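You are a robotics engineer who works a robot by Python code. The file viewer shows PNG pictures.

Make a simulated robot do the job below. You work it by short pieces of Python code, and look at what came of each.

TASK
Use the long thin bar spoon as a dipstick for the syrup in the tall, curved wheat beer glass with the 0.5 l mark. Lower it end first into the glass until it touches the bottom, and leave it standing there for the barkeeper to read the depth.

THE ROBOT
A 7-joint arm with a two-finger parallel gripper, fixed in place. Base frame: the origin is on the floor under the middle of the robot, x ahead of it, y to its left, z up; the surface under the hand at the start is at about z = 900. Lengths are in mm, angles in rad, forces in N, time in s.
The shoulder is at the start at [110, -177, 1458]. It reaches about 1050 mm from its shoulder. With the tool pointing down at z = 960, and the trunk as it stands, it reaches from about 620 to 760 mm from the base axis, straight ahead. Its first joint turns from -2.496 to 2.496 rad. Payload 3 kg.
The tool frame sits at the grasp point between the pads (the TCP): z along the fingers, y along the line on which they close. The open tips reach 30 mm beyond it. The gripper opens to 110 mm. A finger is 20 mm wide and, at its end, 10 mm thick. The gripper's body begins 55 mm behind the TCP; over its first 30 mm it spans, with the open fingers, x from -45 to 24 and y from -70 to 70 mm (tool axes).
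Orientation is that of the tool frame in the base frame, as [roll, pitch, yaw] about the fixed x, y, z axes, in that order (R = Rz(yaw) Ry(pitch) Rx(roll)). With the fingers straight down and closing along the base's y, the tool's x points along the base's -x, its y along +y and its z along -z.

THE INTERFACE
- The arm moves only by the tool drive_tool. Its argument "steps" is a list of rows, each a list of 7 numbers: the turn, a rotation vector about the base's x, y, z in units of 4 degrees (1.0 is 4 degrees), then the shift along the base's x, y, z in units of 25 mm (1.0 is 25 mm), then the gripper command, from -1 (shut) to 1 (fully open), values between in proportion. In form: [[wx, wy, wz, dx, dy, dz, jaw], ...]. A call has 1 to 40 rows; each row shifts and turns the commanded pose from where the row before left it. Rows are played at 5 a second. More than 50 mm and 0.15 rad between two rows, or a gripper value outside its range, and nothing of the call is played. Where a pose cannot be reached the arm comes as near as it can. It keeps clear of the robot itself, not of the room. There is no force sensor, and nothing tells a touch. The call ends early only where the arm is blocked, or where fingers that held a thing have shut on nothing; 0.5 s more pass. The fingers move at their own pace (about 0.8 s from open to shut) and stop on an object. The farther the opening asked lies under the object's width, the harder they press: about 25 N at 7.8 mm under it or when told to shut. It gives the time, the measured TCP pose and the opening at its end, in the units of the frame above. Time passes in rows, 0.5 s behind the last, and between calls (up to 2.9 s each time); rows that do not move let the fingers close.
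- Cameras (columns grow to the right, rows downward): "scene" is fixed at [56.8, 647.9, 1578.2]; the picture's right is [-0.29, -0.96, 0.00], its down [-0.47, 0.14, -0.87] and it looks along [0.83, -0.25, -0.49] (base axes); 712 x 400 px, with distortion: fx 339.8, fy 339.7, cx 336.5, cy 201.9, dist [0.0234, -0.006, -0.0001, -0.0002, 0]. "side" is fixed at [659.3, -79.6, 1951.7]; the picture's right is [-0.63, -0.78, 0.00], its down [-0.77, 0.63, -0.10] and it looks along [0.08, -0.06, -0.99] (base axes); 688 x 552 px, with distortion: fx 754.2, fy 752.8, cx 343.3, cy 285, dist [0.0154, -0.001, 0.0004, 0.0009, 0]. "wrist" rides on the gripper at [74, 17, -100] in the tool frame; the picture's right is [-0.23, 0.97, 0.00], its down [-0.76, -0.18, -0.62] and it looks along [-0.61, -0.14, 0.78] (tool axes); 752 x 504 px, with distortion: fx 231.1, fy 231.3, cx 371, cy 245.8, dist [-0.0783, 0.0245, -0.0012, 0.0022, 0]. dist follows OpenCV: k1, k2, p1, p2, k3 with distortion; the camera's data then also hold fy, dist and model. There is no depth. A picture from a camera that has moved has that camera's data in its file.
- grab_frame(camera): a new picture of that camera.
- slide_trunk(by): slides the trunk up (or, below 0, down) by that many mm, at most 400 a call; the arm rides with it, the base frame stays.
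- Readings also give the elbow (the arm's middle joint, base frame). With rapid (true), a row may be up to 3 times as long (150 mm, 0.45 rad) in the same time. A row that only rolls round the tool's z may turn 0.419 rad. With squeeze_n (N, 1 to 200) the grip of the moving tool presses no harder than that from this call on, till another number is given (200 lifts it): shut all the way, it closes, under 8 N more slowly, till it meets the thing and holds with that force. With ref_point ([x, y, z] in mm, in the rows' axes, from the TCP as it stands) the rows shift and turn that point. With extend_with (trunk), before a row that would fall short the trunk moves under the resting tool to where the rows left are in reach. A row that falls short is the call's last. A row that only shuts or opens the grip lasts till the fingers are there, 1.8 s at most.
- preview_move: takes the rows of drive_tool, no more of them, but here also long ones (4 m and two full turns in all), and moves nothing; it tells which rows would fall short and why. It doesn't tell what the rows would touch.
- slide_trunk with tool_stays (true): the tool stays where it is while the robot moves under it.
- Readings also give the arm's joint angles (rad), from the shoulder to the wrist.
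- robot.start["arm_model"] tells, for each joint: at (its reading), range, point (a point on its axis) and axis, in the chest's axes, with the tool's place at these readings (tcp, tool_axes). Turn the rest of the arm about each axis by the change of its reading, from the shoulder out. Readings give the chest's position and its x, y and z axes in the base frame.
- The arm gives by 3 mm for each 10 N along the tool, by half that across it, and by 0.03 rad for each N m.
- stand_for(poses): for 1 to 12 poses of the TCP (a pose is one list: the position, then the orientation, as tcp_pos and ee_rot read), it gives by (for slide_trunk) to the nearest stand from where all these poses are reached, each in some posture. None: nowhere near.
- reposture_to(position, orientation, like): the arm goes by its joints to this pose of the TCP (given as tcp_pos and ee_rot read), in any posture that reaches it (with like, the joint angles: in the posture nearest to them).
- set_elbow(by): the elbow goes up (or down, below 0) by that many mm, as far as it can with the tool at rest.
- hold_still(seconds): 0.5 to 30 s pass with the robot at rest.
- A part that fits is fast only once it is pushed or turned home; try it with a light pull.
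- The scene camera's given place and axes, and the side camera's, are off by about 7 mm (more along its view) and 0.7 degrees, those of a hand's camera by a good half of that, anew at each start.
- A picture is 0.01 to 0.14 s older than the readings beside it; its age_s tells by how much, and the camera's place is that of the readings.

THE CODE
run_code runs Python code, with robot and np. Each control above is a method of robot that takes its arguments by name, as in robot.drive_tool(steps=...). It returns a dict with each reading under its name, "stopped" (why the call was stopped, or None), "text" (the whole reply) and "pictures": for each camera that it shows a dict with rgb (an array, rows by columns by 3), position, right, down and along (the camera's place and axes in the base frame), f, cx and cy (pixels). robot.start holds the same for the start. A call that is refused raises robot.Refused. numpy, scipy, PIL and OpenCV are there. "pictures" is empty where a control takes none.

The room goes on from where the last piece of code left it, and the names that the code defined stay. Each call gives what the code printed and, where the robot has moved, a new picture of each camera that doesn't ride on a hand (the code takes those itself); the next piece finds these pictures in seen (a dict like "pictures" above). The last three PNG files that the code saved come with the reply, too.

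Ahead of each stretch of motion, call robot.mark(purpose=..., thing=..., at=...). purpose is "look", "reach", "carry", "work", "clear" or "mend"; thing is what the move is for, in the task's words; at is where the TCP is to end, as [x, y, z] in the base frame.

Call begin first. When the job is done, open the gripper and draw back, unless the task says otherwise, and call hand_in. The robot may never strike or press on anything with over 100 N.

Request:
begin()

```text
The code runs in /workdir/runs/start0.
time: 0.0
tcp_pos: [682.7, -280.5, 1206.2]
ee_rot: [-3.142, -0.001, 3.141]
opening: 110.1
joint angles: [1.201, 0.648, -0.63, 0.098, 0.401, -0.682, 0.232]
elbow: [471.0, -327.2, 1412.0]
trunk travel left (down, up): [-765.0, 125.0]
chest position: [3.2, -2.8, 1371.6]
chest axes: [[1.0, 0.0, -0.0019], [0.0, 1.0, 0.0022], [0.0019, -0.0022, 1.0]]
at 0 s; pictures: scene, side
```

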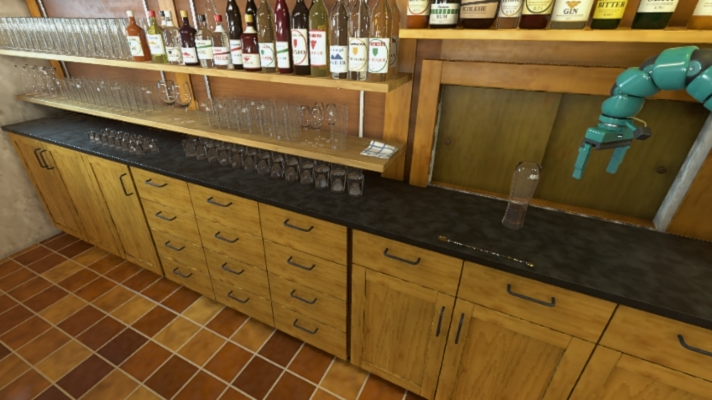

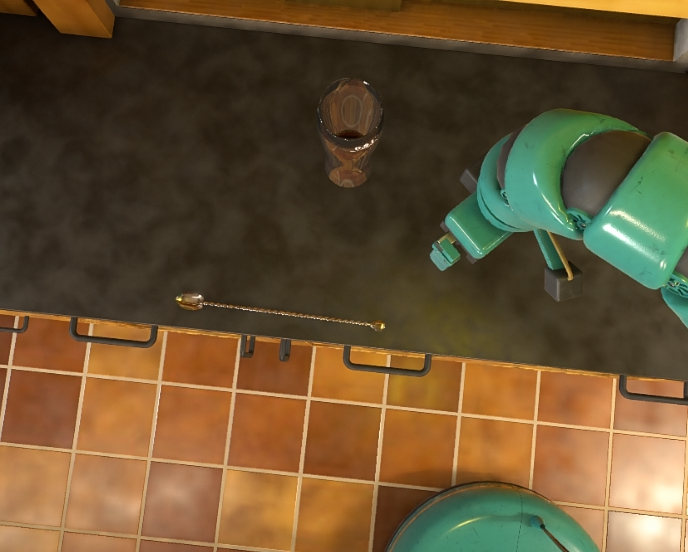

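```python
import numpy as np, cv2, json
from PIL import Image
s=robot.start
print(s.keys())
for k,v in s.items():
    if k not in('pictures',): print(k, v)
for c,p in s['pictures'].items():
    print(c,{k:(v if k!='rgb' else v.shape) for k,v in p.items()})
def crop(img,x0,y0,x1,y1,sc,name):
    im=Image.fromarray(np.asarray(img).astype(np.uint8)).crop((x0,y0,x1,y1)).resize((int((x1-x0)*sc),int((y1-y0)*sc)),Image.BICUBIC); im.save(name)
crop(s['pictures']['side']['rgb'],160,260,410,360,5,'a.png')
crop(s['pictures']['scene']['rgb'],420,140,580,290,6,'b.png')
w=robot.grab_frame(camera='wrist')
print(w['text'])
Image.fromarray(w['pictures']['wrist']['rgb']).save('c.png')
```

```text
dict_keys(['stopped', 'text', 'time', 'tcp_pos', 'ee_rot', 'opening', 'joint angles', 'elbow', 'trunk travel left (down, up)', 'chest position', 'chest axes', 'pictures', 'arm_model'])
stopped None
text time: 0.0
tcp_pos: [682.7, -280.5, 1206.2]
ee_rot: [-3.142, -0.001, 3.141]
opening: 110.1
joint angles: [1.201, 0.648, -0.63, 0.098, 0.401, -0.682, 0.232]
elbow: [471.0, -327.2, 1412.0]
trunk travel left (down, up): [-765.0, 125.0]
chest position: [3.2, -2.8, 1371.6]
chest axes: [[1.0, 0.0, -0.0019], [0.0, 1.0, 0.0022], [0.0019, -0.0022, 1.0]]
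time 0.0
tcp_pos [682.7, -280.5, 1206.2]
ee_rot [-3.142, -0.001, 3.141]
opening 110.1
joint angles [1.201, 0.648, -0.63, 0.098, 0.401, -0.682, 0.232]
elbow [471.0, -327.2, 1412.0]
trunk travel left (down, up) [-765.0, 125.0]
chest position [3.2, -2.8, 1371.6]
chest axes [[1.0, 0.0, -0.0019], [0.0, 1.0, 0.0022], [0.0019, -0.0022, 1.0]]
arm_model {'at': [1.20079, 0.64822, -0.63076, 0.09861, 0.40125, -0.68277, 0.23248], 'range': [[-2.46091, 2.46091], [-0.41888, 0.64577], [-0.62832, 0.62832], [-0.29671, 0.64577], [-2.86234, 2.86234], [-0.68068, 0.68068], [-3.00197, 3.00197]], 'point': [[107.2, -174.0, 85.7], [144.4, -269.5, -68.6], [219.8, -357.7, -25.3], [468.4, -324.0, 39.1], [524.6, -310.6, 69.2], [677.8, -274.5, 32.8], [678.0, -274.7, -27.2]], 'axis': [[0.0019, -0.0022, -1.0], [-2.797, -1.0848, -0.0031], [0.2677, -0.6849, -1.8599], [0.145, -3.7443, 1.3998], [0.863, 0.2059, 0.4614], [0.6905, -2.9194, 0.0113], [0.0028, -0.0032, -1.0]], 'slides': [False, False, False, False, False, False, False], 'tcp': [678.4, -275.1, -162.2], 'tool_axes': [[-1.0, 0.0002, -0.0028], [0.0002, 1.0, -0.0032], [0.0028, -0.0032, -1.0]]}
scene {'position': array([  56.8,  647.9, 1578.2]), 'right': array([-0.2889, -0.9574,  0.    ]), 'down': array([-0.4702,  0.1419, -0.8711]), 'along': array([ 0.8339, -0.2517, -0.4911]), 'f': 339.8, 'cx': 336.5, 'cy': 201.9, 'fy': 339.7, 'dist': array([ 0.0234, -0.006 , -0.0001, -0.0002,  0.    ]), 'model': 'radial', 'age_s': 0.052, 'rgb': (400, 712, 3)}
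wrist {'position': array([ 611.1, -262.8, 1306.1]), 'right': array([2.287e-01, 9.735e-01, 7.000e-04]), 'down': array([ 0.7617, -0.1795,  0.6227]), 'along': array([ 0.6063, -0.1419, -0.7825]), 'f': 231.1, 'cx': 371.0, 'cy': 245.8, 'fy': 231.3, 'dist': array([-0.0783,  0.0245, -0.0012,  0.0022,  0.    ]), 'model': 'radial', 'age_s': 0.051, 'rgb': (504, 752, 3)}
side {'position': array([ 659.3,  -79.6, 1951.7]), 'right': array([-0.6304, -0.7763,  0.    ]), 'down': array([-0.7722,  0.6271, -0.1027]), 'along': array([ 0.0797, -0.0647, -0.9947]), 'f': 754.2, 'cx': 343.3, 'cy': 285.0, 'fy': 752.8, 'dist': array([ 0.0154, -0.001 ,  0.0004,  0.0009,  0.    ]), 'model': 'radial', 'age_s': 0.096, 'rgb': (552, 688, 3)}
taken
at 0 s; pictures: a.png, b.png, c.png
```

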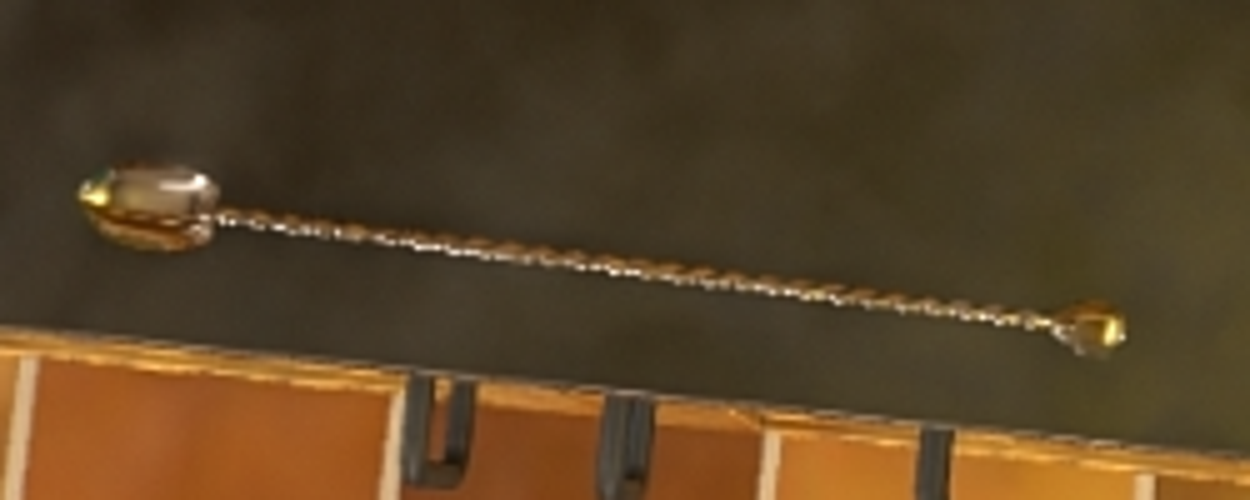

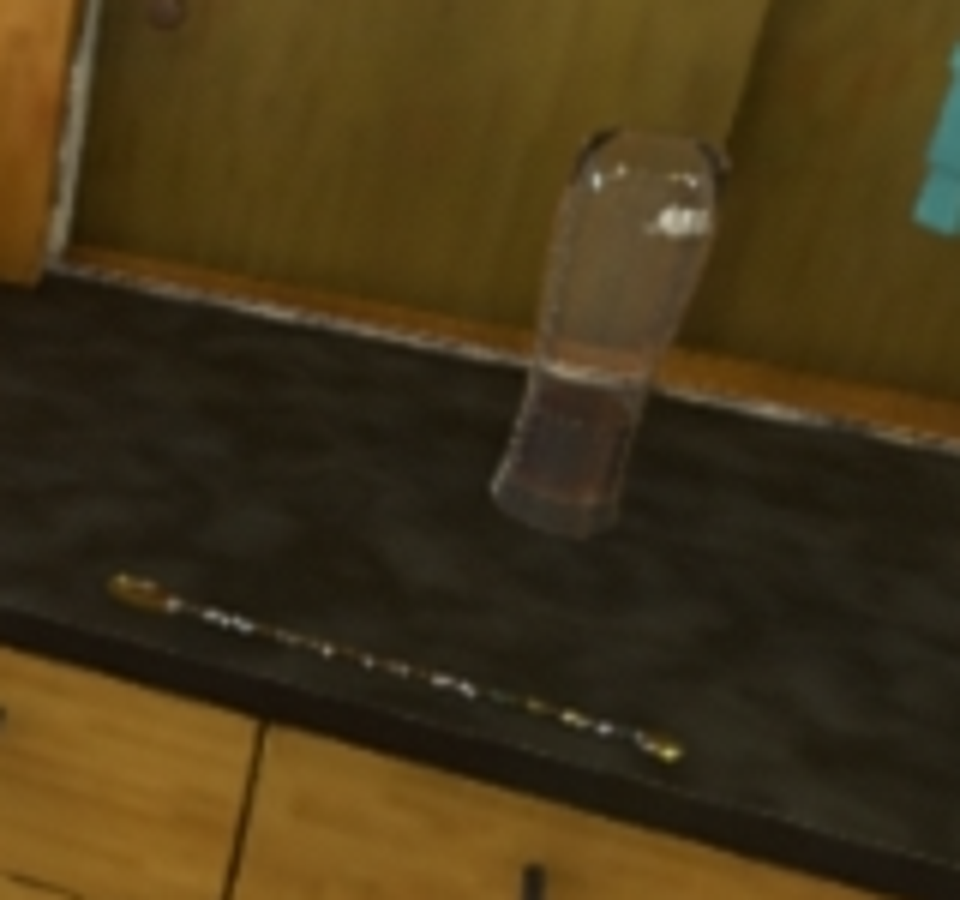

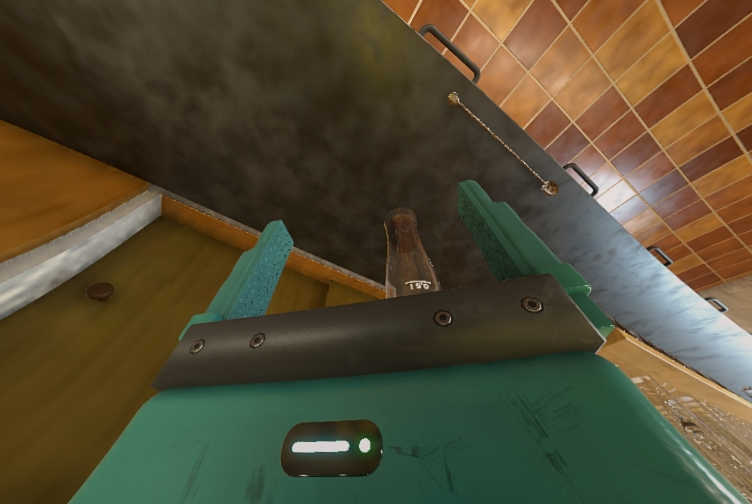

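```python
from scipy.spatial.transform import Rotation as Rot
P0=dict(s['pictures']); P0['wrist']=w['pictures']['wrist']
def K(p): return np.array([[p['f'],0,p['cx']],[0,p['fy'],p['cy']],[0,0,1.]])
def Rc(p):
    M=np.array([p['right'],p['down'],p['along']]).T
    u,_,vt=np.linalg.svd(M); return u@vt
def ray(p,uv):
    n=cv2.undistortPointsIter(np.array([[uv]],float),K(p),np.array(p['dist'],float),None,None,(3,100,1e-9))[0,0]
    d=Rc(p)@np.array([n[0],n[1],1]); return np.array(p['position'],float),d/np.linalg.norm(d)
def onz(p,uv,z):
    o,d=ray(p,uv); return o+d*(z-o[2])/d[2]
def proj(p,X):
    X=np.atleast_2d(np.array(X,float)); c=(X-p['position'])@Rc(p)
    return cv2.projectPoints(c,np.zeros(3),np.zeros(3),K(p),np.array(p['dist'],float))[0][:,0]
def tri(l):
    A=np.zeros((3,3));b=np.zeros(3);rs=[ray(p,uv) for p,uv in l]
    for o,d in rs:
        M=np.eye(3)-np.outer(d,d);A+=M;b+=M@o
    X=np.linalg.solve(A,b)
    return X,[round(float(np.linalg.norm(np.cross(X-o,d))),1) for o,d in rs]
np.set_printoptions(precision=3,suppress=True)
crop(P0['wrist']['rgb'],430,75,580,215,7,'a.png')
crop(P0['side']['rgb'],295,65,405,200,7,'b.png')
crop(P0['wrist']['rgb'],360,195,460,305,8,'c.png')
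knob=[(P0['side'],(160+1095/5-.5,260+328/5-.5)),(P0['scene'],(420+663/6-.5,140+746/6-.5)),(P0['wrist'],(453.5,98))]
bowl=[(P0['side'],(160+150/5-.5,260+207/5-.5)),(P0['scene'],(420+140/6-.5,140+592/6-.5)),(P0['wrist'],(550,188))]
for n,l in(('knob',knob),('bowl',bowl)):
    print(n,tri(l),[onz(p,uv,905) for p,uv in l])
```

```text
knob (array([ 670.195, -150.838,  902.496]), [1.3, 3.3, 4.4]) [array([ 668.903, -150.286,  905.   ]), array([ 664.245, -148.231,  905.   ]), array([ 674.093, -150.231,  905.   ])]
bowl (array([860.992,  30.338, 904.16 ]), [2.3, 2.9, 2.5]) [array([860.852,  32.532, 905.   ]), array([856.507,  30.551, 905.   ]), array([863.202,  29.69 , 905.   ])]
at 0 s; pictures: a.png, b.png, c.png
```

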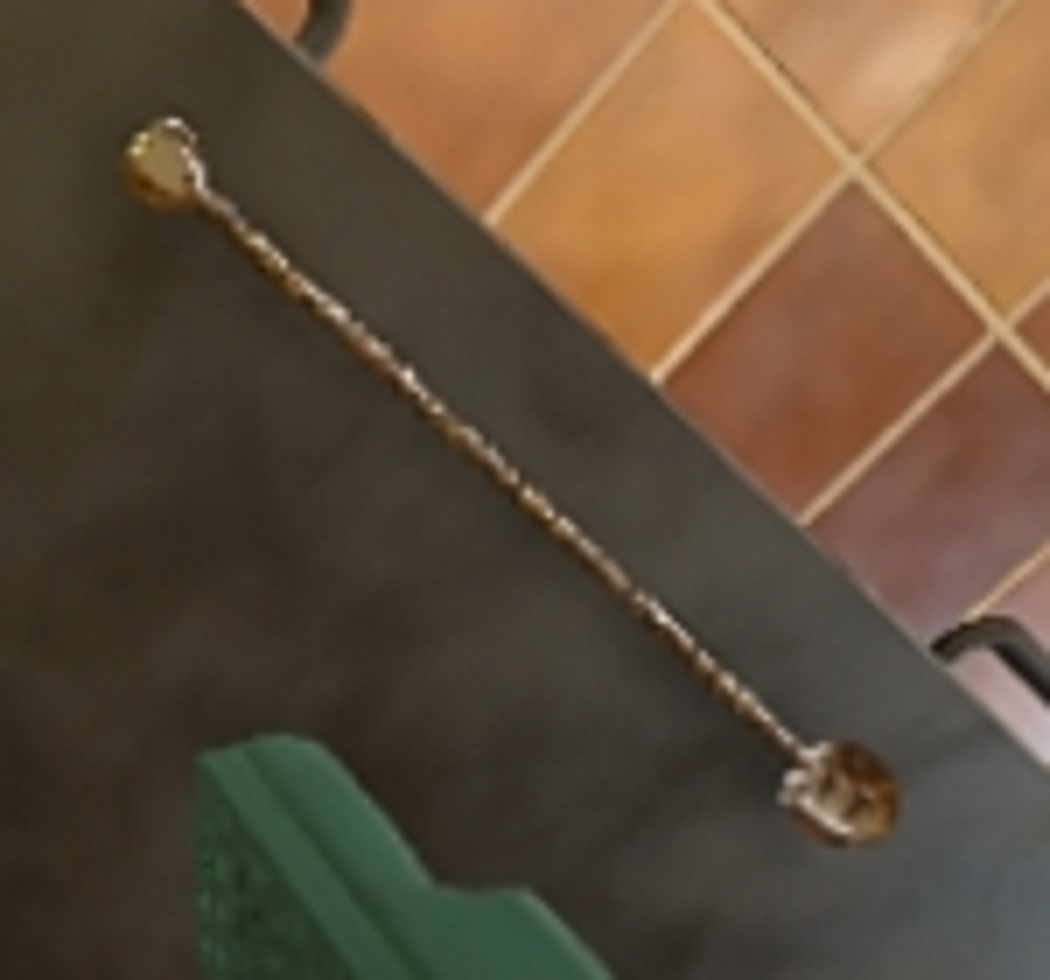

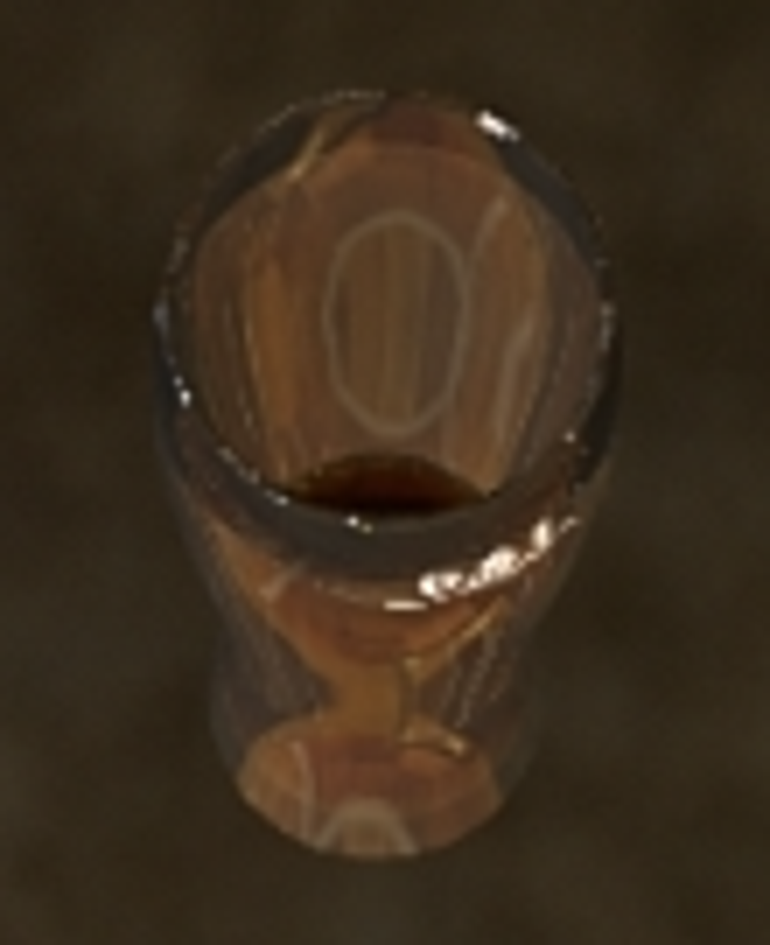

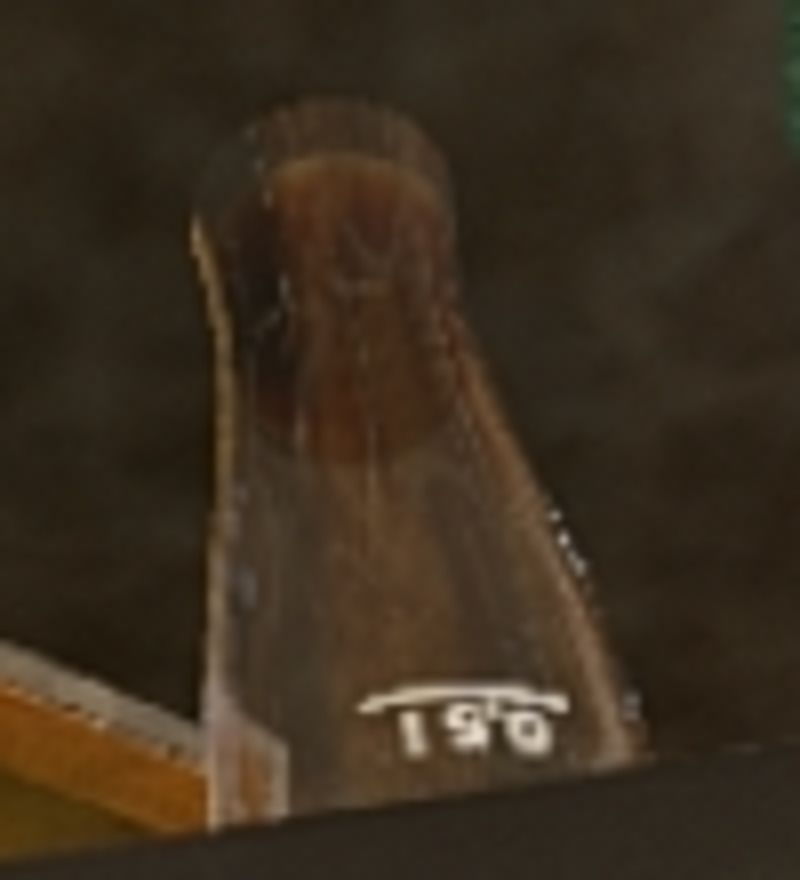

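```python
sd,sc,wr=P0['side'],P0['scene'],P0['wrist']
rim=tri([(sd,(295+387/7-.5,65+308/7-.5)),(sc,(420+653/6-.5,140+157/6-.5))]);print('rim',rim)
base=tri([(sd,(295+375/7-.5,65+700/7-.5)),(sc,(420+556/6-.5,140+505/6-.5)),(wr,(360+327/8-.5,195+215/8-.5))]);print('base',base)
print(onz(sd,(295+375/7-.5,65+700/7-.5),900))
print('rim r',31.4/754*(rim[0]-sd['position'])@sd['along'],'base r',23.5/754*(base[0]-sd['position'])@sd['along'])
for n,uv in [('tip',(160+78/5,260+193/5)),('bowlneck',(160+217/5,260+216/5)),('knobneck',(160+1052/5,260+324/5)),('end',(160+1127/5,260+331/5)),('edge1',(160,260+326/5)),('edge2',(410,260+446/5)),('wall1',(120,17)),('wall2',(670,70))]:
    print(n,onz(sd,(uv[0]-.5,uv[1]-.5),903 if 'edge' not in n and 'wall' not in n else 900))
crop(sc['rgb'],380,0,712,280,3.5,'a.png')
crop(sc['rgb'],490,150,555,240,11,'b.png')
crop(sd['rgb'],0,0,688,552,1.8,'c.png')
```

```text
rim (array([ 876.848, -265.432, 1124.913]), [0.2, 0.2])
base (array([ 872.936, -262.898,  901.071]), [0.9, 3.2, 2.7])
[ 873.571 -262.318  900.   ]
rim r 35.47146697594827 base r 33.4718039491743
tip [876.995  45.916 903.   ]
bowlneck [847.471  19.802 903.   ]
knobneck [ 677.315 -141.847  903.   ]
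end [ 662.671 -156.795  903.   ]
edge1 [861.842  85.953 900.   ]
edge2 [ 616.438 -163.224  900.   ]
wall1 [1253.377 -143.199  900.   ]
wall2 [ 690.424 -708.699  900.   ]
at 0 s; pictures: a.png, b.png, c.png
```

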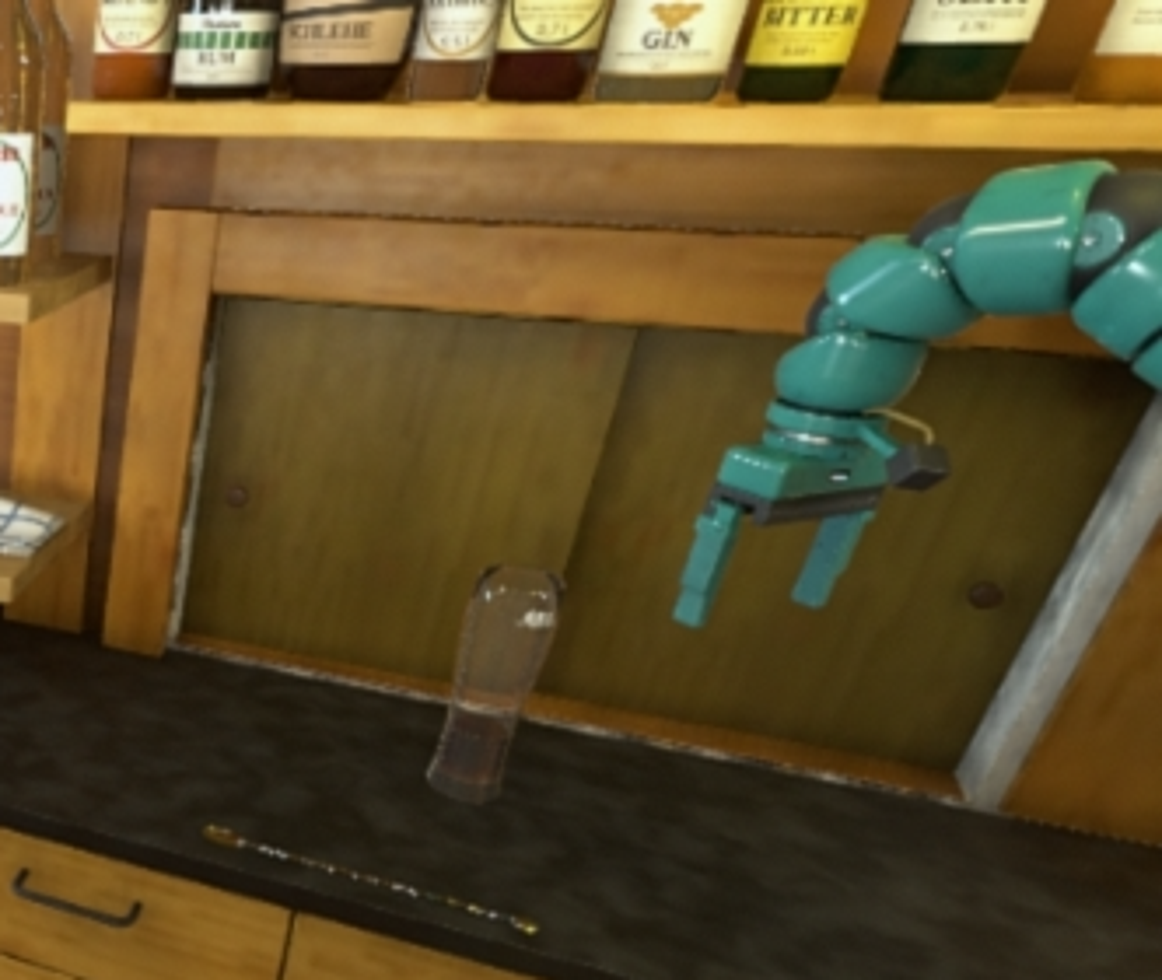

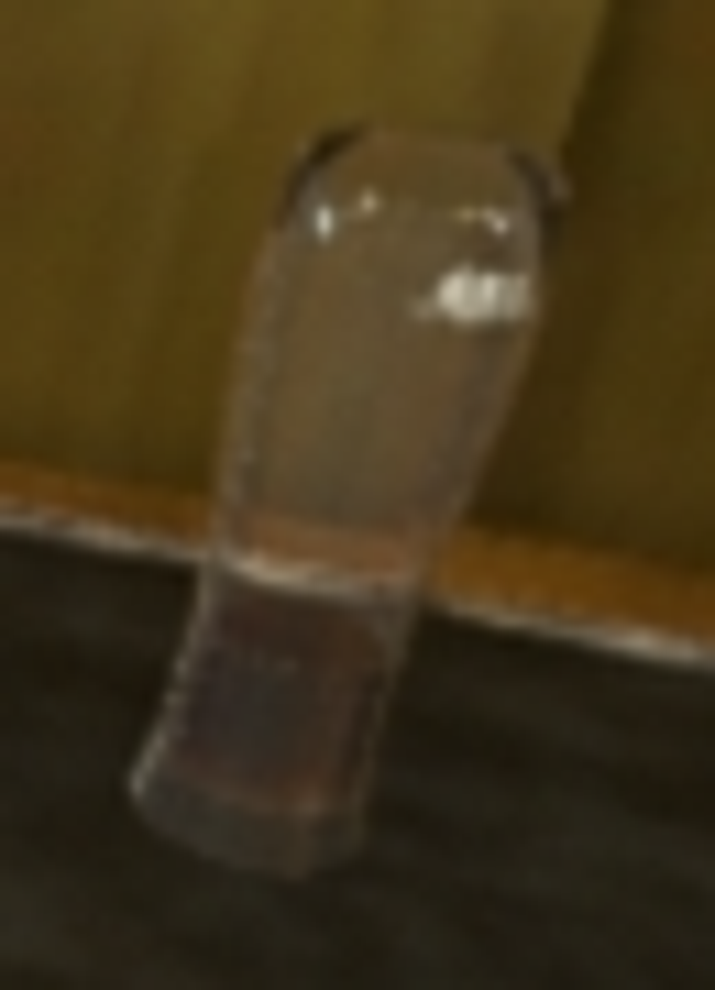

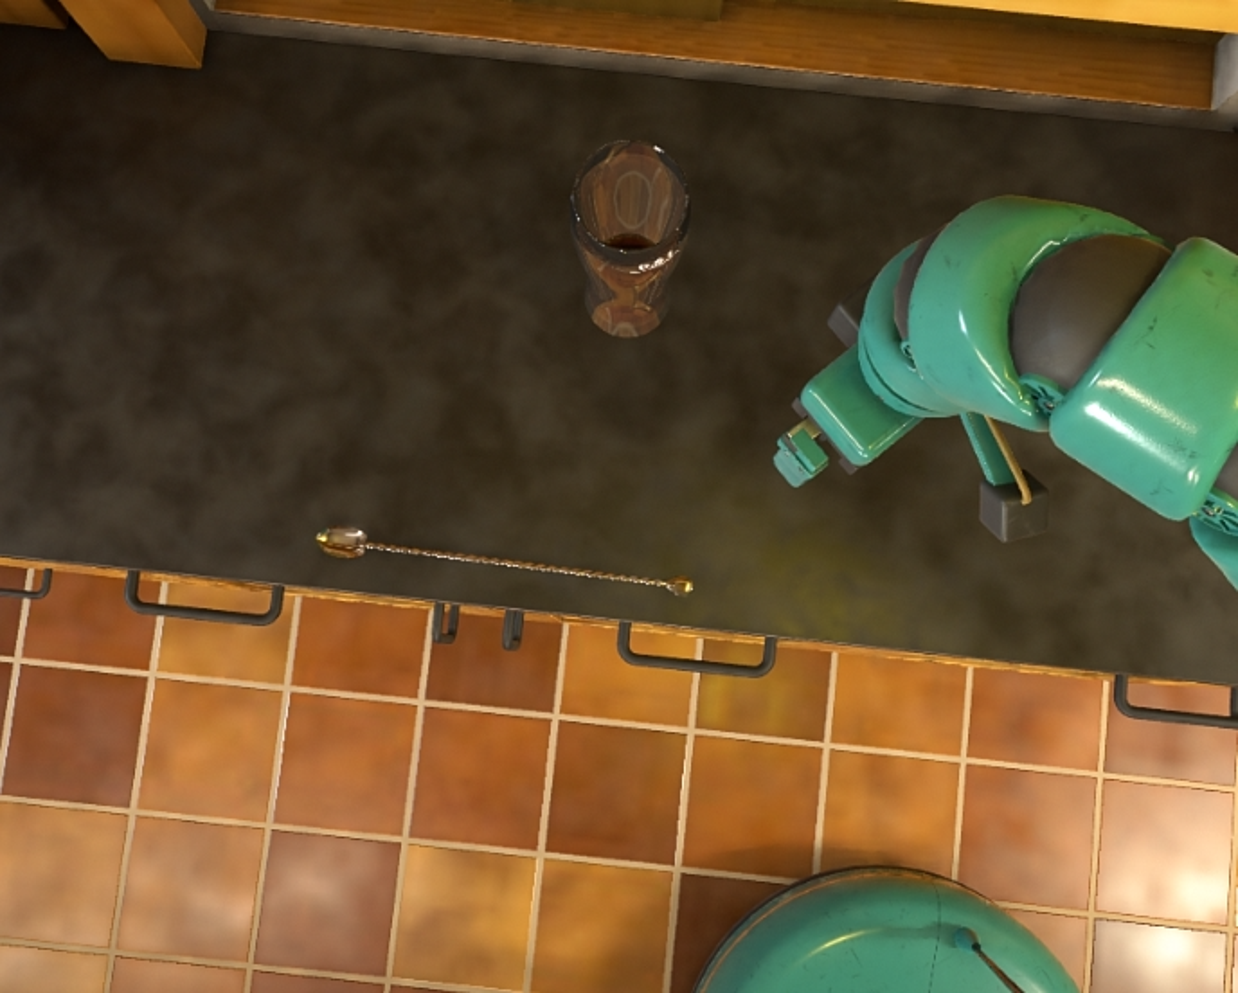

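```python
# shelf front edge: intersect planes
def plane(p,a,b):
    o,d1=ray(p,a);_,d2=ray(p,b);n=np.cross(d1,d2);n/=np.linalg.norm(n);return n,n@o
n1,c1=plane(sc,(380+68/3.5,133/3.5),(711,150/3.5))
for uv in[(900/1.8,2/1.8),(1230/1.8,31/1.8)]:
    o,d=ray(sd,uv);X=o+d*(c1-n1@o)/(n1@d);print('shelf?',X,X[:2]@[.709,-.705])
for off in (800,850,900,950):
    o,d=ray(sc,(380+68/3.5,133/3.5));n=np.array([.709,-.705,0]);print(off,o+d*(off-n@o)/(n@d))
AM=s['arm_model']
def fk(q,chest=np.array(s['chest position']),ax=np.array(s['chest axes']),pts=False):
    R=np.eye(3);t=np.zeros(3);P=[]
    for i in range(7):
        p=np.array(AM['point'][i]);a=np.array(AM['axis'][i])
        P.append(chest+ax.T@(R@p+t))
        Ri=Rot.from_rotvec(a*(q[i]-AM['at'][i])).as_matrix()
        t=R@(p-Ri@p)+t;R=R@Ri
    pos=chest+ax.T@(R@np.array(AM['tcp'])+t);Rt=ax.T@R@np.array(AM['tool_axes']).T
    return (pos,Rt,np.array(P)) if pts else (pos,Rt)
print(fk(AM['at'],pts=True))
u=np.array([847.5-677.3,19.8+141.8,0]);u/=np.linalg.norm(u);print(u,np.degrees(np.arctan2(u[1],u[0])))
ez=np.array([0,0,1.])
def frame(x,z):
    z=z/np.linalg.norm(z);x=x-z*(x@z);x/=np.linalg.norm(x);return np.array([x,np.cross(z,x),z]).T
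def pose(p,R): return [float(v) for v in list(p)+list(Rot.from_matrix(R).as_euler('xyz'))]
Rg=frame(-u,-ez); pg=np.array([663,-157,931.])+50*u
G=np.array([875,-264,0.])
for az in(-60,-45,-30,-15,0):
    h=np.array([np.cos(np.radians(az)),np.sin(np.radians(az)),0]);Rv=frame(ez,h)
    r=robot.stand_for(poses=[pose(pg,Rg),pose(pg+60*ez,Rg),pose(G-25*h+1400*ez,Rv),pose(G-25*h+1280*ez,Rv),pose(G-25*h+1160*ez,Rv)])
    print(az,r['text'])
```

```text
shelf? [ 771.647 -295.852 1503.448] 755.6729963021156
shelf? [ 692.184 -375.563 1504.672] 755.53025410023
800 [1208.188   80.292 1494.353]
850 [1255.512   56.962 1490.907]
900 [1302.836   33.632 1487.461]
950 [1350.16    10.303 1484.015]
(array([ 681.292, -277.543, 1207.506]), array([[-1.   ,  0.   ,  0.001],
       [ 0.   ,  1.   , -0.001],
       [-0.001, -0.001, -1.   ]]), array([[ 110.563, -176.989, 1456.714],
       [ 147.47 , -272.149, 1302.133],
       [ 222.952, -360.444, 1345.095],
       [ 471.674, -326.886, 1409.097],
       [ 527.931, -313.552, 1439.12 ],
       [ 681.062, -277.372, 1402.508],
       [ 681.148, -277.44 , 1342.507]]))
[0.725 0.689 0.   ] 43.51527002568795
solution.py:74: UserWarning: Gimbal lock detected. Setting third angle to zero since it is not possible to uniquely determine all angles.
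-60 by: 0.0
-45 by: 0.0
-30 by: 0.0
-15 by: 0.0
0 by: 0.0
at 0 s; pictures: scene, side
```

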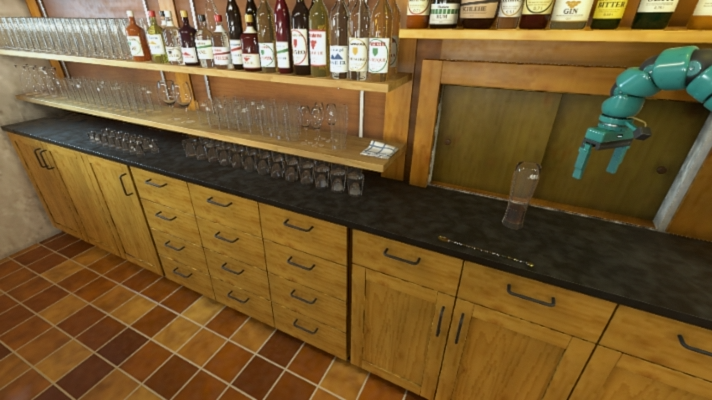

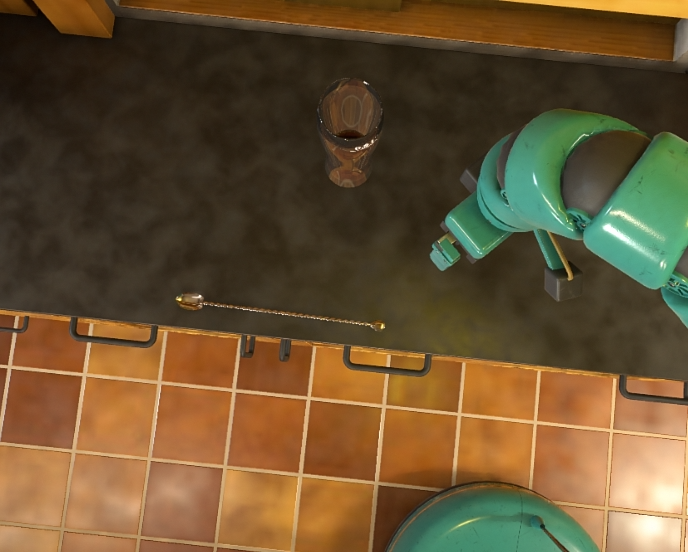

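```python
import warnings; warnings.filterwarnings('ignore')
def cur(r): return np.array(r['tcp_pos'],float),Rot.from_euler('xyz',r['ee_rot']).as_matrix()
def jaw(mm): return float(np.clip(mm/55-1,-1,1))
def rows_of(p0,R0,path):
    out=[]
    for p,R,j in path:
        wv=Rot.from_matrix(R@R0.T).as_rotvec()/np.radians(4)
        out.append([float(v) for v in list(wv)+list((p-p0)/25)+[j]]);p0,R0=p,R
    return out
def slerp(Ra,Rb,t): return Rot.from_rotvec(Rot.from_matrix(Rb@Ra.T).as_rotvec()*t).as_matrix()@Ra
p0,R0=cur(s)
for az in(-45,-30,-15):
    h=np.array([np.cos(np.radians(az)),np.sin(np.radians(az)),0]);Rv=frame(ez,h)
    path=[(pg+70*ez,Rg,jaw(40)),(pg,Rg,jaw(40)),(pg+70*ez,Rg,-1),(G-110*h+1390*ez,Rv,-1),(G-25*h+1390*ez,Rv,-1),(G-25*h+1160*ez,Rv,-1),(G-140*h+1170*ez,Rv,0)]
    r=robot.preview_move(steps=rows_of(p0,R0,path));print(az,r['text'],[k for k in r])
```

```text
-45 would fall short: row 1, 2, 3, 4 (row 1: joint 2, 3, 6 at its end (1 is at the shoulder); short by 250.0 mm and 0.733 rad; another posture of the arm reaches the last pose; with extend_with the robot looks for a place from which the rows are in reach) ['stopped', 'text', 'would fall short', 'pictures']
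-30 would fall short: row 1, 2, 3, 4, 5, 6, 7 (row 1: joint 2, 3, 6 at its end (1 is at the shoulder); short by 250.0 mm and 0.733 rad; another posture of the arm reaches the last pose; with extend_with the robot looks for a place from which the rows are in reach) ['stopped', 'text', 'would fall short', 'pictures']
-15 would fall short: row 1, 2, 3, 4, 5, 6, 7 (row 1: joint 2, 3, 6 at its end (1 is at the shoulder); short by 250.0 mm and 0.733 rad; another posture of the arm reaches the last pose; with extend_with the robot looks for a place from which the rows are in reach) ['stopped', 'text', 'would fall short', 'pictures']
at 0 s; pictures: scene, side
```

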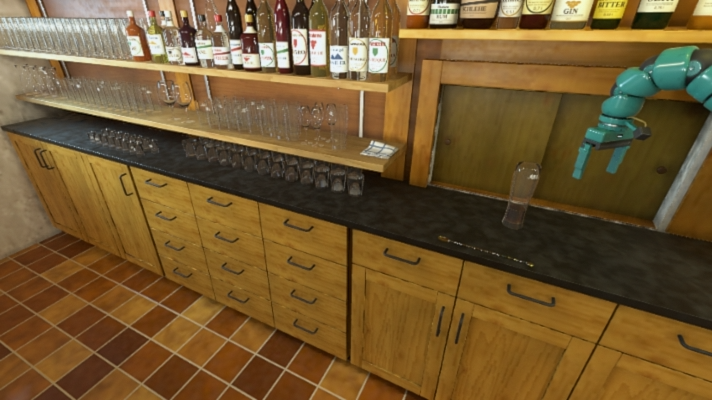

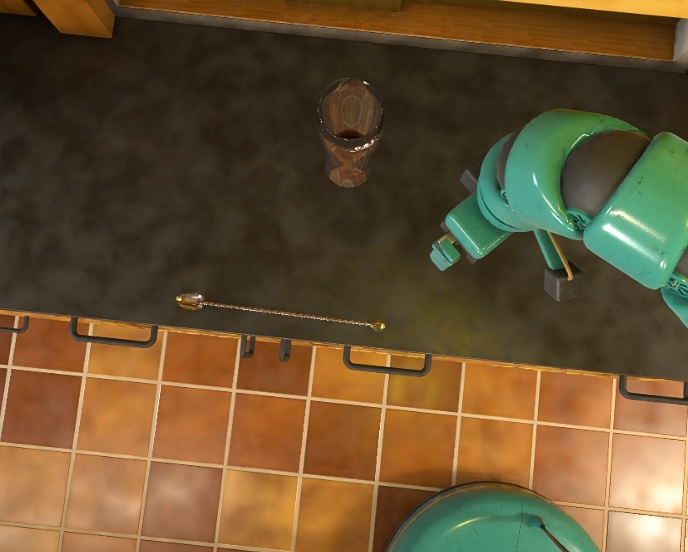

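```python
from scipy.optimize import least_squares
lo,hi=np.array(AM['range']).T
PT=np.array(AM['point']);AX=np.array(AM['axis']);AN=np.linalg.norm(AX,axis=1);AU=AX/AN[:,None];AT=np.array(AM['at'])
KK=[np.array([[0,-a[2],a[1]],[a[2],0,-a[0]],[-a[1],a[0],0]]) for a in AU];K2=[k@k for k in KK]
CH=np.array(s['chest position']);CA=np.array(s['chest axes']);TA=np.array(AM['tool_axes']).T;TC=np.array(AM['tcp']);I3=np.eye(3)
def fk(q,dz=0,pts=False):
    R=I3;t=np.zeros(3);P=[];c=CH+dz*ez
    for i in range(7):
        if pts:P.append(c+CA.T@(R@PT[i]+t))
        a=AN[i]*(q[i]-AT[i]);Ri=I3+np.sin(a)*KK[i]+(1-np.cos(a))*K2[i]
        t=R@(PT[i]-Ri@PT[i])+t;R=R@Ri
    pos=c+CA.T@(R@TC+t);Rt=CA.T@R@TA
    return (pos,Rt,np.array(P)) if pts else (pos,Rt)
def err(q,p,R,dz=0):
    a,B=fk(q,dz);return np.r_[a-p,300*cv2.Rodrigues(B@R.T)[0].ravel()]
def ik(p,R,q0,dz=0,wc=0.0):
    f=lambda q:np.r_[err(q,p,R,dz),0.3*(q-q0)*AN,wc*((q-(lo+hi)/2)/((hi-lo)/2))**3]
    r=least_squares(f,np.clip(q0,lo+1e-4,hi-1e-4),bounds=(lo,hi),max_nfev=60);return r.x,np.linalg.norm(err(r.x,p,R,dz))
rng=np.random.default_rng(0)
def sols(p,R,dz=0,n=40):
    out=[]
    for i in range(n):
        q,e=ik(p,R,rng.uniform(lo,hi),dz)
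        if e<1: out.append(q)
    return sorted(out,key=lambda q:(np.sign(q[5]),q[0]))
h=np.array([np.cos(np.radians(-45)),np.sin(np.radians(-45)),0]);Rv=frame(ez,h)
for n,(p,R) in dict(start=(p0,R0),grasp=(pg,Rg),top=(G-25*h+1390*ez,Rv),low=(G-25*h+1160*ez,Rv)).items():
    print(n)
    for q in sols(p,R): print('  ',q,fk(q,pts=True)[2][3].round())
```

```text
start
   [-0.472  0.612  0.469  0.081 -0.24  -0.681 -0.558] [ 500. -167. 1410.]
   [-0.472  0.612  0.469  0.08  -0.24  -0.68  -0.558] [ 500. -167. 1410.]
   [-0.468  0.616  0.466  0.075 -0.246 -0.676 -0.554] [ 500. -167. 1412.]
   [-0.454  0.626  0.456  0.06  -0.263 -0.663 -0.542] [ 499. -170. 1421.]
   [-0.429  0.639  0.44   0.037 -0.282 -0.644 -0.522] [ 498. -174. 1433.]
   [-0.423  0.641  0.436  0.033 -0.285 -0.641 -0.517] [ 498. -175. 1435.]
   [-0.411  0.646  0.429  0.024 -0.29  -0.633 -0.508] [ 498. -177. 1440.]
   [-0.466  0.616  0.523 -0.173  2.862  0.346  2.724] [ 486. -193. 1406.]
   [ 1.049  0.425 -0.614  0.049  2.862  0.554 -3.002] [ 507. -305. 1279.]
grasp
   [-0.577  0.3    0.447  0.218  0.544 -0.642 -0.749] [ 487. -125. 1159.]
   [-0.569  0.297  0.445  0.224  0.55  -0.646 -0.738] [ 486. -127. 1156.]
   [-0.539  0.289  0.432  0.245  0.567 -0.66  -0.701] [ 485. -135. 1147.]
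   [-0.534  0.288  0.43   0.248  0.569 -0.662 -0.696] [ 485. -136. 1146.]
   [-0.508  0.283  0.418  0.264  0.575 -0.673 -0.67 ] [ 485. -142. 1139.]
   [-0.217  0.488  0.147 -0.084  0.035 -0.377 -0.849] [ 574. -111. 1301.]
   [ 0.639  0.222 -0.597  0.244 -0.895 -0.642 -0.809] [ 487. -112. 1159.]
   [ 0.688  0.225 -0.617  0.217 -0.886 -0.628 -0.75 ] [ 488. -125. 1168.]
   [ 0.72   0.23  -0.627  0.196 -0.869 -0.618 -0.702] [ 490. -135. 1174.]
   [ 0.761  0.354 -0.59   0.052 -0.466 -0.523 -0.389] [ 524. -191. 1231.]
   [ 0.787  0.318 -0.615  0.082 -0.58  -0.55  -0.438] [ 513. -184. 1215.]
   [-0.623  0.361  0.353 -0.119 -2.686  0.255  2.02 ] [ 507.  -50. 1189.]
   [-0.577  0.297  0.335 -0.006 -2.671  0.345  2.154] [ 490.  -74. 1132.]
   [-0.552  0.289  0.323  0.015 -2.683  0.36   2.185] [ 488.  -80. 1122.]
   [-0.463  0.449  0.269 -0.258 -2.816  0.121  2.014] [ 546.  -63. 1265.]
   [-0.315  0.262  0.192  0.114 -2.862  0.43   2.34 ] [ 490. -114. 1078.]
   [ 0.249  0.237 -0.192  0.156  2.848  0.461  2.448] [ 495. -136. 1058.]
   [ 0.283  0.235 -0.215  0.153  2.811  0.458  2.455] [ 495. -137. 1060.]
   [ 0.364  0.229 -0.268  0.142  2.724  0.45   2.475] [ 494. -142. 1065.]
   [ 0.386  0.227 -0.282  0.139  2.701  0.447  2.482] [ 493. -143. 1066.]
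   [ 0.414  0.225 -0.299  0.134  2.671  0.444  2.491] [ 493. -145. 1069.]
   [ 0.476  0.22  -0.337  0.12   2.605  0.435  2.517] [ 492. -151. 1074.]
   [ 0.511  0.46  -0.339 -0.294  2.678  0.09   2.99 ] [ 575. -209. 1279.]
   [ 0.598  0.214 -0.403  0.083  2.483  0.412  2.591] [ 492. -166. 1089.]
   [ 0.658  0.215 -0.432  0.057  2.429  0.398  2.645] [ 493. -178. 1098.]
   [ 0.677  0.216 -0.44   0.047  2.414  0.392  2.666] [ 494. -183. 1101.]
   [ 0.689  0.218 -0.445  0.041  2.405  0.388  2.681] [ 495. -186. 1104.]
   [ 0.732  0.227 -0.462  0.011  2.378  0.372  2.744] [ 498. -199. 1115.]
   [ 0.784  0.268 -0.479 -0.062  2.382  0.324  2.888] [ 512. -226. 1145.]
top
   [-0.574  0.536  0.266  0.085 -1.265 -0.294 -2.06 ] [ 529.  -16. 1353.]
   [-0.571  0.549  0.259  0.046 -1.388 -0.286 -1.902] [ 527.  -14. 1366.]
   [-0.56   0.569  0.248 -0.019 -1.599 -0.283 -1.625] [ 525.  -16. 1386.]
   [-0.55   0.499  0.268  0.181 -1.012 -0.336 -2.381] [ 536.  -25. 1315.]
   [-0.532  0.489  0.261  0.204 -0.969 -0.35  -2.442] [ 539.  -29. 1305.]
   [-0.509  0.48   0.248  0.226 -0.939 -0.364 -2.492] [ 542.  -32. 1295.]
   [-0.486  0.612  0.206 -0.154 -1.956 -0.321 -1.116] [ 523.  -32. 1432.]
   [-0.327  0.45   0.115  0.307 -0.948 -0.422 -2.665] [ 561.  -45. 1259.]
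   [ 0.067  0.44  -0.246  0.32  -1.293 -0.431 -2.688] [ 564.  -48. 1253.]
   [ 0.219  0.439 -0.377  0.288 -1.444 -0.427 -2.577] [ 554.  -56. 1263.]
   [ 0.57   0.646 -0.578 -0.083 -1.281 -0.43  -1.393] [ 506. -106. 1417.]
   [ 0.583  0.643 -0.586 -0.076 -1.28  -0.434 -1.413] [ 505. -109. 1414.]
   [ 0.585  0.47  -0.622  0.143 -1.638 -0.461 -2.093] [ 521. -112. 1308.]
   [-0.501  0.605  0.44  -0.05   1.291  0.144  1.671] [ 507. -141. 1407.]
   [-0.493  0.478  0.442  0.08   2.146  0.16   1.055] [ 525. -135. 1301.]
   [-0.481  0.474  0.434  0.086  2.17   0.164  1.036] [ 527. -137. 1298.]
   [ 0.339  0.438 -0.198  0.199  1.952  0.305  0.844] [ 585. -198. 1249.]
   [ 0.416  0.442 -0.257  0.186  1.884  0.308  0.893] [ 581. -205. 1256.]
   [ 0.555  0.461 -0.355  0.143  1.768  0.316  1.037] [ 572. -221. 1281.]
   [ 0.591  0.471 -0.378  0.126  1.743  0.319  1.093] [ 569. -227. 1292.]
   [ 0.619  0.481 -0.394  0.11   1.727  0.321  1.146] [ 566. -231. 1302.]
   [ 0.671  0.513 -0.422  0.062  1.706  0.324  1.294] [ 560. -240. 1331.]
   [ 0.675  0.517 -0.423  0.058  1.706  0.323  1.308] [ 559. -241. 1334.]
low
   [-0.508  0.382  0.208  0.019 -1.655 -0.299 -1.169] [ 525.  -21. 1192.]
   [-0.482  0.43   0.199 -0.115 -2.005 -0.337 -0.683] [ 540.  -21. 1240.]
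   [-0.47   0.437  0.193 -0.133 -2.041 -0.346 -0.633] [ 543.  -23. 1248.]
   [-0.469  0.347  0.188  0.136 -1.352 -0.312 -1.626] [ 518.  -33. 1155.]
   [-0.457  0.342  0.181  0.152 -1.32  -0.316 -1.683] [ 517.  -35. 1150.]
   [-0.409  0.33   0.151  0.193 -1.264 -0.33  -1.822] [ 516.  -42. 1135.]
   [-0.357  0.322  0.113  0.22  -1.255 -0.34  -1.91 ] [ 516.  -46. 1125.]
   [-0.331  0.32   0.093  0.23  -1.261 -0.343 -1.941] [ 517.  -47. 1121.]
   [-0.324  0.319  0.088  0.233 -1.264 -0.344 -1.949] [ 517.  -47. 1120.]
   [-0.179  0.311 -0.031  0.259 -1.366 -0.349 -2.034] [ 519.  -48. 1111.]
   [-0.035  0.306 -0.154  0.256 -1.53  -0.346 -2.022] [ 519.  -46. 1113.]
   [ 0.112  0.299 -0.275  0.23  -1.734 -0.346 -1.926] [ 516.  -49. 1122.]
   [ 0.151  0.297 -0.304  0.221 -1.789 -0.348 -1.892] [ 515.  -51. 1125.]
   [ 0.167  0.296 -0.317  0.217 -1.813 -0.349 -1.876] [ 514.  -52. 1127.]
   [ 0.231  0.291 -0.363  0.198 -1.903 -0.355 -1.813] [ 512.  -57. 1133.]
   [ 0.33   0.284 -0.431  0.166 -2.037 -0.369 -1.71 ] [ 509.  -67. 1143.]
   [-0.487  0.42   0.42  -0.006  1.318  0.153  2.106] [ 525. -130. 1250.]
   [-0.45   0.339  0.41   0.085  1.862  0.158  1.688] [ 509. -150. 1181.]
   [-0.214  0.31   0.256  0.169  2.004  0.204  1.407] [ 518. -177. 1128.]
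   [ 0.244  0.293 -0.101  0.222  1.691  0.232  1.247] [ 530. -189. 1096.]
   [ 0.373  0.288 -0.203  0.215  1.534  0.233  1.276] [ 529. -191. 1101.]
   [ 0.472  0.285 -0.279  0.2    1.396  0.237  1.329] [ 528. -195. 1112.]
   [ 0.579  0.292 -0.355  0.167  1.24   0.25   1.431] [ 529. -205. 1131.]
   [ 0.618  0.302 -0.38   0.144  1.183  0.262  1.496] [ 532. -213. 1145.]
   [ 0.642  0.314 -0.394  0.121  1.149  0.274  1.559] [ 535. -220. 1158.]
   [ 0.646  0.318 -0.396  0.115  1.144  0.277  1.574] [ 536. -222. 1161.]
   [ 0.646  0.372 -0.39   0.039  1.125  0.311  1.782] [ 552. -236. 1205.]
at 0 s; pictures: none, as the robot has not moved
```

```python
qa=AT.copy();qb,_=ik(pg+70*ez,Rg,np.array([0.761,0.354,-0.59,0.052,-0.466,-0.523,-0.389]));print(qb,_)
for t in np.linspace(0,1,9):
    p,R=fk(qa+(qb-qa)*t);print(p.round(),np.degrees(Rot.from_matrix(R@R0.T).as_rotvec()).round(1))
def bez(P,t):
    P=[np.array(x,float) for x in P]
    while len(P)>1:P=[a*(1-t)+b*t for a,b in zip(P[:-1],P[1:])]
    return P[0]
def ss(t): t=np.clip(t,0,1);return t*t*(3-2*t)
def track(path,q,dz=0,pr=True):
    es=[]
    for p,R,j in path:
        q,e=ik(p,R,q,dz,wc=0.2);es.append(e)
        if pr:print('   ',p.round(),q,round(e,1))
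    return q,max(es)
ph=pg+70*ez
for name,C in dict(straight=[p0,ph],down=[p0,p0+[10,0,-120],ph],down2=[p0,p0+[25,30,-100],ph+[0,0,50],ph]).items():
    N=14
    path=[(bez(C,ss(t)),slerp(R0,Rg,ss(t)),jaw(110-70*t)) for t in np.arange(1,N+1)/N]
    print(name,robot.preview_move(steps=rows_of(p0,R0,path))['text'])
    track(path,AT)
```

```text
[ 0.811  0.442 -0.628  0.032 -0.233 -0.54  -0.335] 0.00022918123701399777
[ 681. -278. 1208.] [-0.1 -0.1  0. ]
[ 692. -264. 1185.] [ 0.6 -0.6  4.2]
[ 701. -249. 1161.] [ 1.  -0.8  8.7]
[ 707. -232. 1135.] [ 1.2 -0.9 13.6]
[ 711. -213. 1109.] [ 1.2 -0.9 18.8]
[ 712. -193. 1082.] [ 1.  -0.8 24.3]
[ 711. -171. 1055.] [ 0.8 -0.6 30.3]
[ 706. -147. 1028.] [ 0.4 -0.3 36.7]
[ 699. -123. 1001.] [-0.  -0.1 43.5]
straight would fall short: row 2, 3, 4, 5, 6, 7, 8, 9, 10, 11, 12, 14 (row 2: joint 2, 3, 6 at its end (1 is at the shoulder); short by 6.0 mm and 0.017 rad; another posture of the arm reaches the last pose; with extend_with the robot looks for a place from which the rows are in reach)
    [ 683. -278. 1203.] [ 1.192  0.644 -0.628  0.095  0.387 -0.679  0.214] 0.0
    [ 684. -272. 1195.] [ 1.176  0.646 -0.628  0.084  0.385 -0.665  0.183] 0.8
    [ 685. -262. 1182.] [ 1.149  0.646 -0.628  0.067  0.376 -0.646  0.136] 1.8
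    [ 686. -249. 1166.] [ 1.115  0.646 -0.628  0.046  0.365 -0.62   0.078] 1.7
    [ 688. -234. 1146.] [ 1.074  0.645 -0.628  0.022  0.353 -0.589  0.013] 0.0
    [ 689. -218. 1125.] [ 1.02   0.632 -0.623  0.005  0.31  -0.564 -0.05 ] 0.0
    [ 691. -202. 1104.] [ 0.964  0.613 -0.616 -0.008  0.254 -0.542 -0.108] 0.0
    [ 693. -185. 1082.] [ 0.909  0.591 -0.607 -0.017  0.19  -0.524 -0.161] 0.0
    [ 694. -169. 1061.] [ 0.861  0.567 -0.599 -0.021  0.121 -0.512 -0.207] 0.0
    [ 696. -154. 1042.] [ 0.82   0.543 -0.593 -0.02   0.053 -0.504 -0.247] 0.0
    [ 697. -141. 1025.] [ 0.788  0.52  -0.587 -0.016 -0.01  -0.5   -0.282] 0.0
    [ 698. -131. 1012.] [ 0.763  0.502 -0.582 -0.012 -0.06  -0.499 -0.312] 0.0
    [ 699. -125. 1004.] [ 0.748  0.489 -0.58  -0.008 -0.094 -0.499 -0.332] 0.0
    [ 699. -123. 1001.] [ 0.733  0.489 -0.572 -0.011 -0.094 -0.494 -0.342] 0.0
down would fall short: row 3, 4, 5, 6, 7, 8, 9, 10, 11, 12, 13 (row 3: joint 3, 6 at its end (1 is at the shoulder); short by 16.0 mm and 0.052 rad; another posture of the arm reaches the last pose; with extend_with the robot looks for a place from which the rows are in reach)
    [ 683. -280. 1203.] [ 1.195  0.642 -0.628  0.096  0.381 -0.68   0.21 ] 0.0
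    [ 684. -280. 1193.] [ 1.187  0.644 -0.628  0.082  0.378 -0.663  0.167] 0.0
    [ 685. -278. 1178.] [ 1.173  0.643 -0.628  0.065  0.363 -0.642  0.105] 0.0
    [ 687. -274. 1160.] [ 1.15   0.636 -0.628  0.048  0.334 -0.618  0.035] 0.0
    [ 688. -267. 1139.] [ 1.118  0.625 -0.626  0.03   0.296 -0.593 -0.037] 0.0
    [ 690. -256. 1117.] [ 1.077  0.61  -0.623  0.014  0.249 -0.569 -0.105] 0.0
    [ 692. -241. 1095.] [ 1.029  0.593 -0.618  0.001  0.196 -0.548 -0.165] 0.0
    [ 694. -222. 1073.] [ 0.974  0.574 -0.61  -0.009  0.142 -0.528 -0.216] 0.0
    [ 695. -201. 1054.] [ 0.918  0.554 -0.602 -0.016  0.086 -0.513 -0.256] 0.0
    [ 697. -179. 1036.] [ 0.862  0.535 -0.593 -0.019  0.032 -0.503 -0.287] 0.0
    [ 698. -158. 1022.] [ 0.812  0.517 -0.585 -0.018 -0.018 -0.497 -0.31 ] 0.0
    [ 699. -140. 1011.] [ 0.771  0.502 -0.579 -0.015 -0.058 -0.495 -0.327] 0.0
    [ 699. -127. 1003.] [ 0.746  0.491 -0.576 -0.011 -0.088 -0.496 -0.337] 0.0
    [ 699. -123. 1001.] [ 0.725  0.492 -0.567 -0.015 -0.085 -0.491 -0.344] 0.0
down2 would fall short: row 3, 4, 5, 6, 7, 8, 9, 10, 11, 12 (row 3: joint 3, 6 at its end (1 is at the shoulder); short by 18.0 mm and 0.052 rad; another posture of the arm reaches the last pose; with extend_with the robot looks for a place from which the rows are in reach)
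    [ 684. -279. 1202.] [ 1.191  0.64  -0.628  0.097  0.375 -0.68   0.212] 0.0
    [ 687. -275. 1190.] [ 1.172  0.637 -0.628  0.084  0.357 -0.664  0.175] 0.0
    [ 690. -266. 1173.] [ 1.139  0.632 -0.626  0.066  0.329 -0.641  0.124] 0.0
    [ 694. -253. 1152.] [ 1.093  0.623 -0.622  0.046  0.293 -0.614  0.068] 0.0
    [ 697. -235. 1129.] [ 1.037  0.611 -0.616  0.027  0.252 -0.587  0.013] 0.0
    [ 699. -213. 1107.] [ 0.974  0.596 -0.609  0.011  0.206 -0.562 -0.038] 0.0
    [ 700. -190. 1085.] [ 0.91   0.58  -0.6   -0.002  0.157 -0.541 -0.086] 0.0
    [ 701. -168. 1065.] [ 0.851  0.562 -0.591 -0.011  0.107 -0.524 -0.131] 0.0
    [ 700. -150. 1047.] [ 0.804  0.544 -0.585 -0.015  0.056 -0.512 -0.175] 0.0
    [ 700. -136. 1032.] [ 0.77   0.526 -0.58  -0.015  0.008 -0.505 -0.22 ] 0.0
    [ 700. -128. 1019.] [ 0.749  0.511 -0.576 -0.014 -0.033 -0.5   -0.264] 0.0
    [ 699. -124. 1009.] [ 0.739  0.499 -0.575 -0.013 -0.067 -0.497 -0.303] 0.0
    [ 699. -123. 1003.] [ 0.734  0.492 -0.573 -0.011 -0.088 -0.495 -0.331] 0.0
    [ 699. -123. 1001.] [ 0.728  0.491 -0.569 -0.014 -0.088 -0.492 -0.343] 0.0
at 0 s; pictures: scene, side
```

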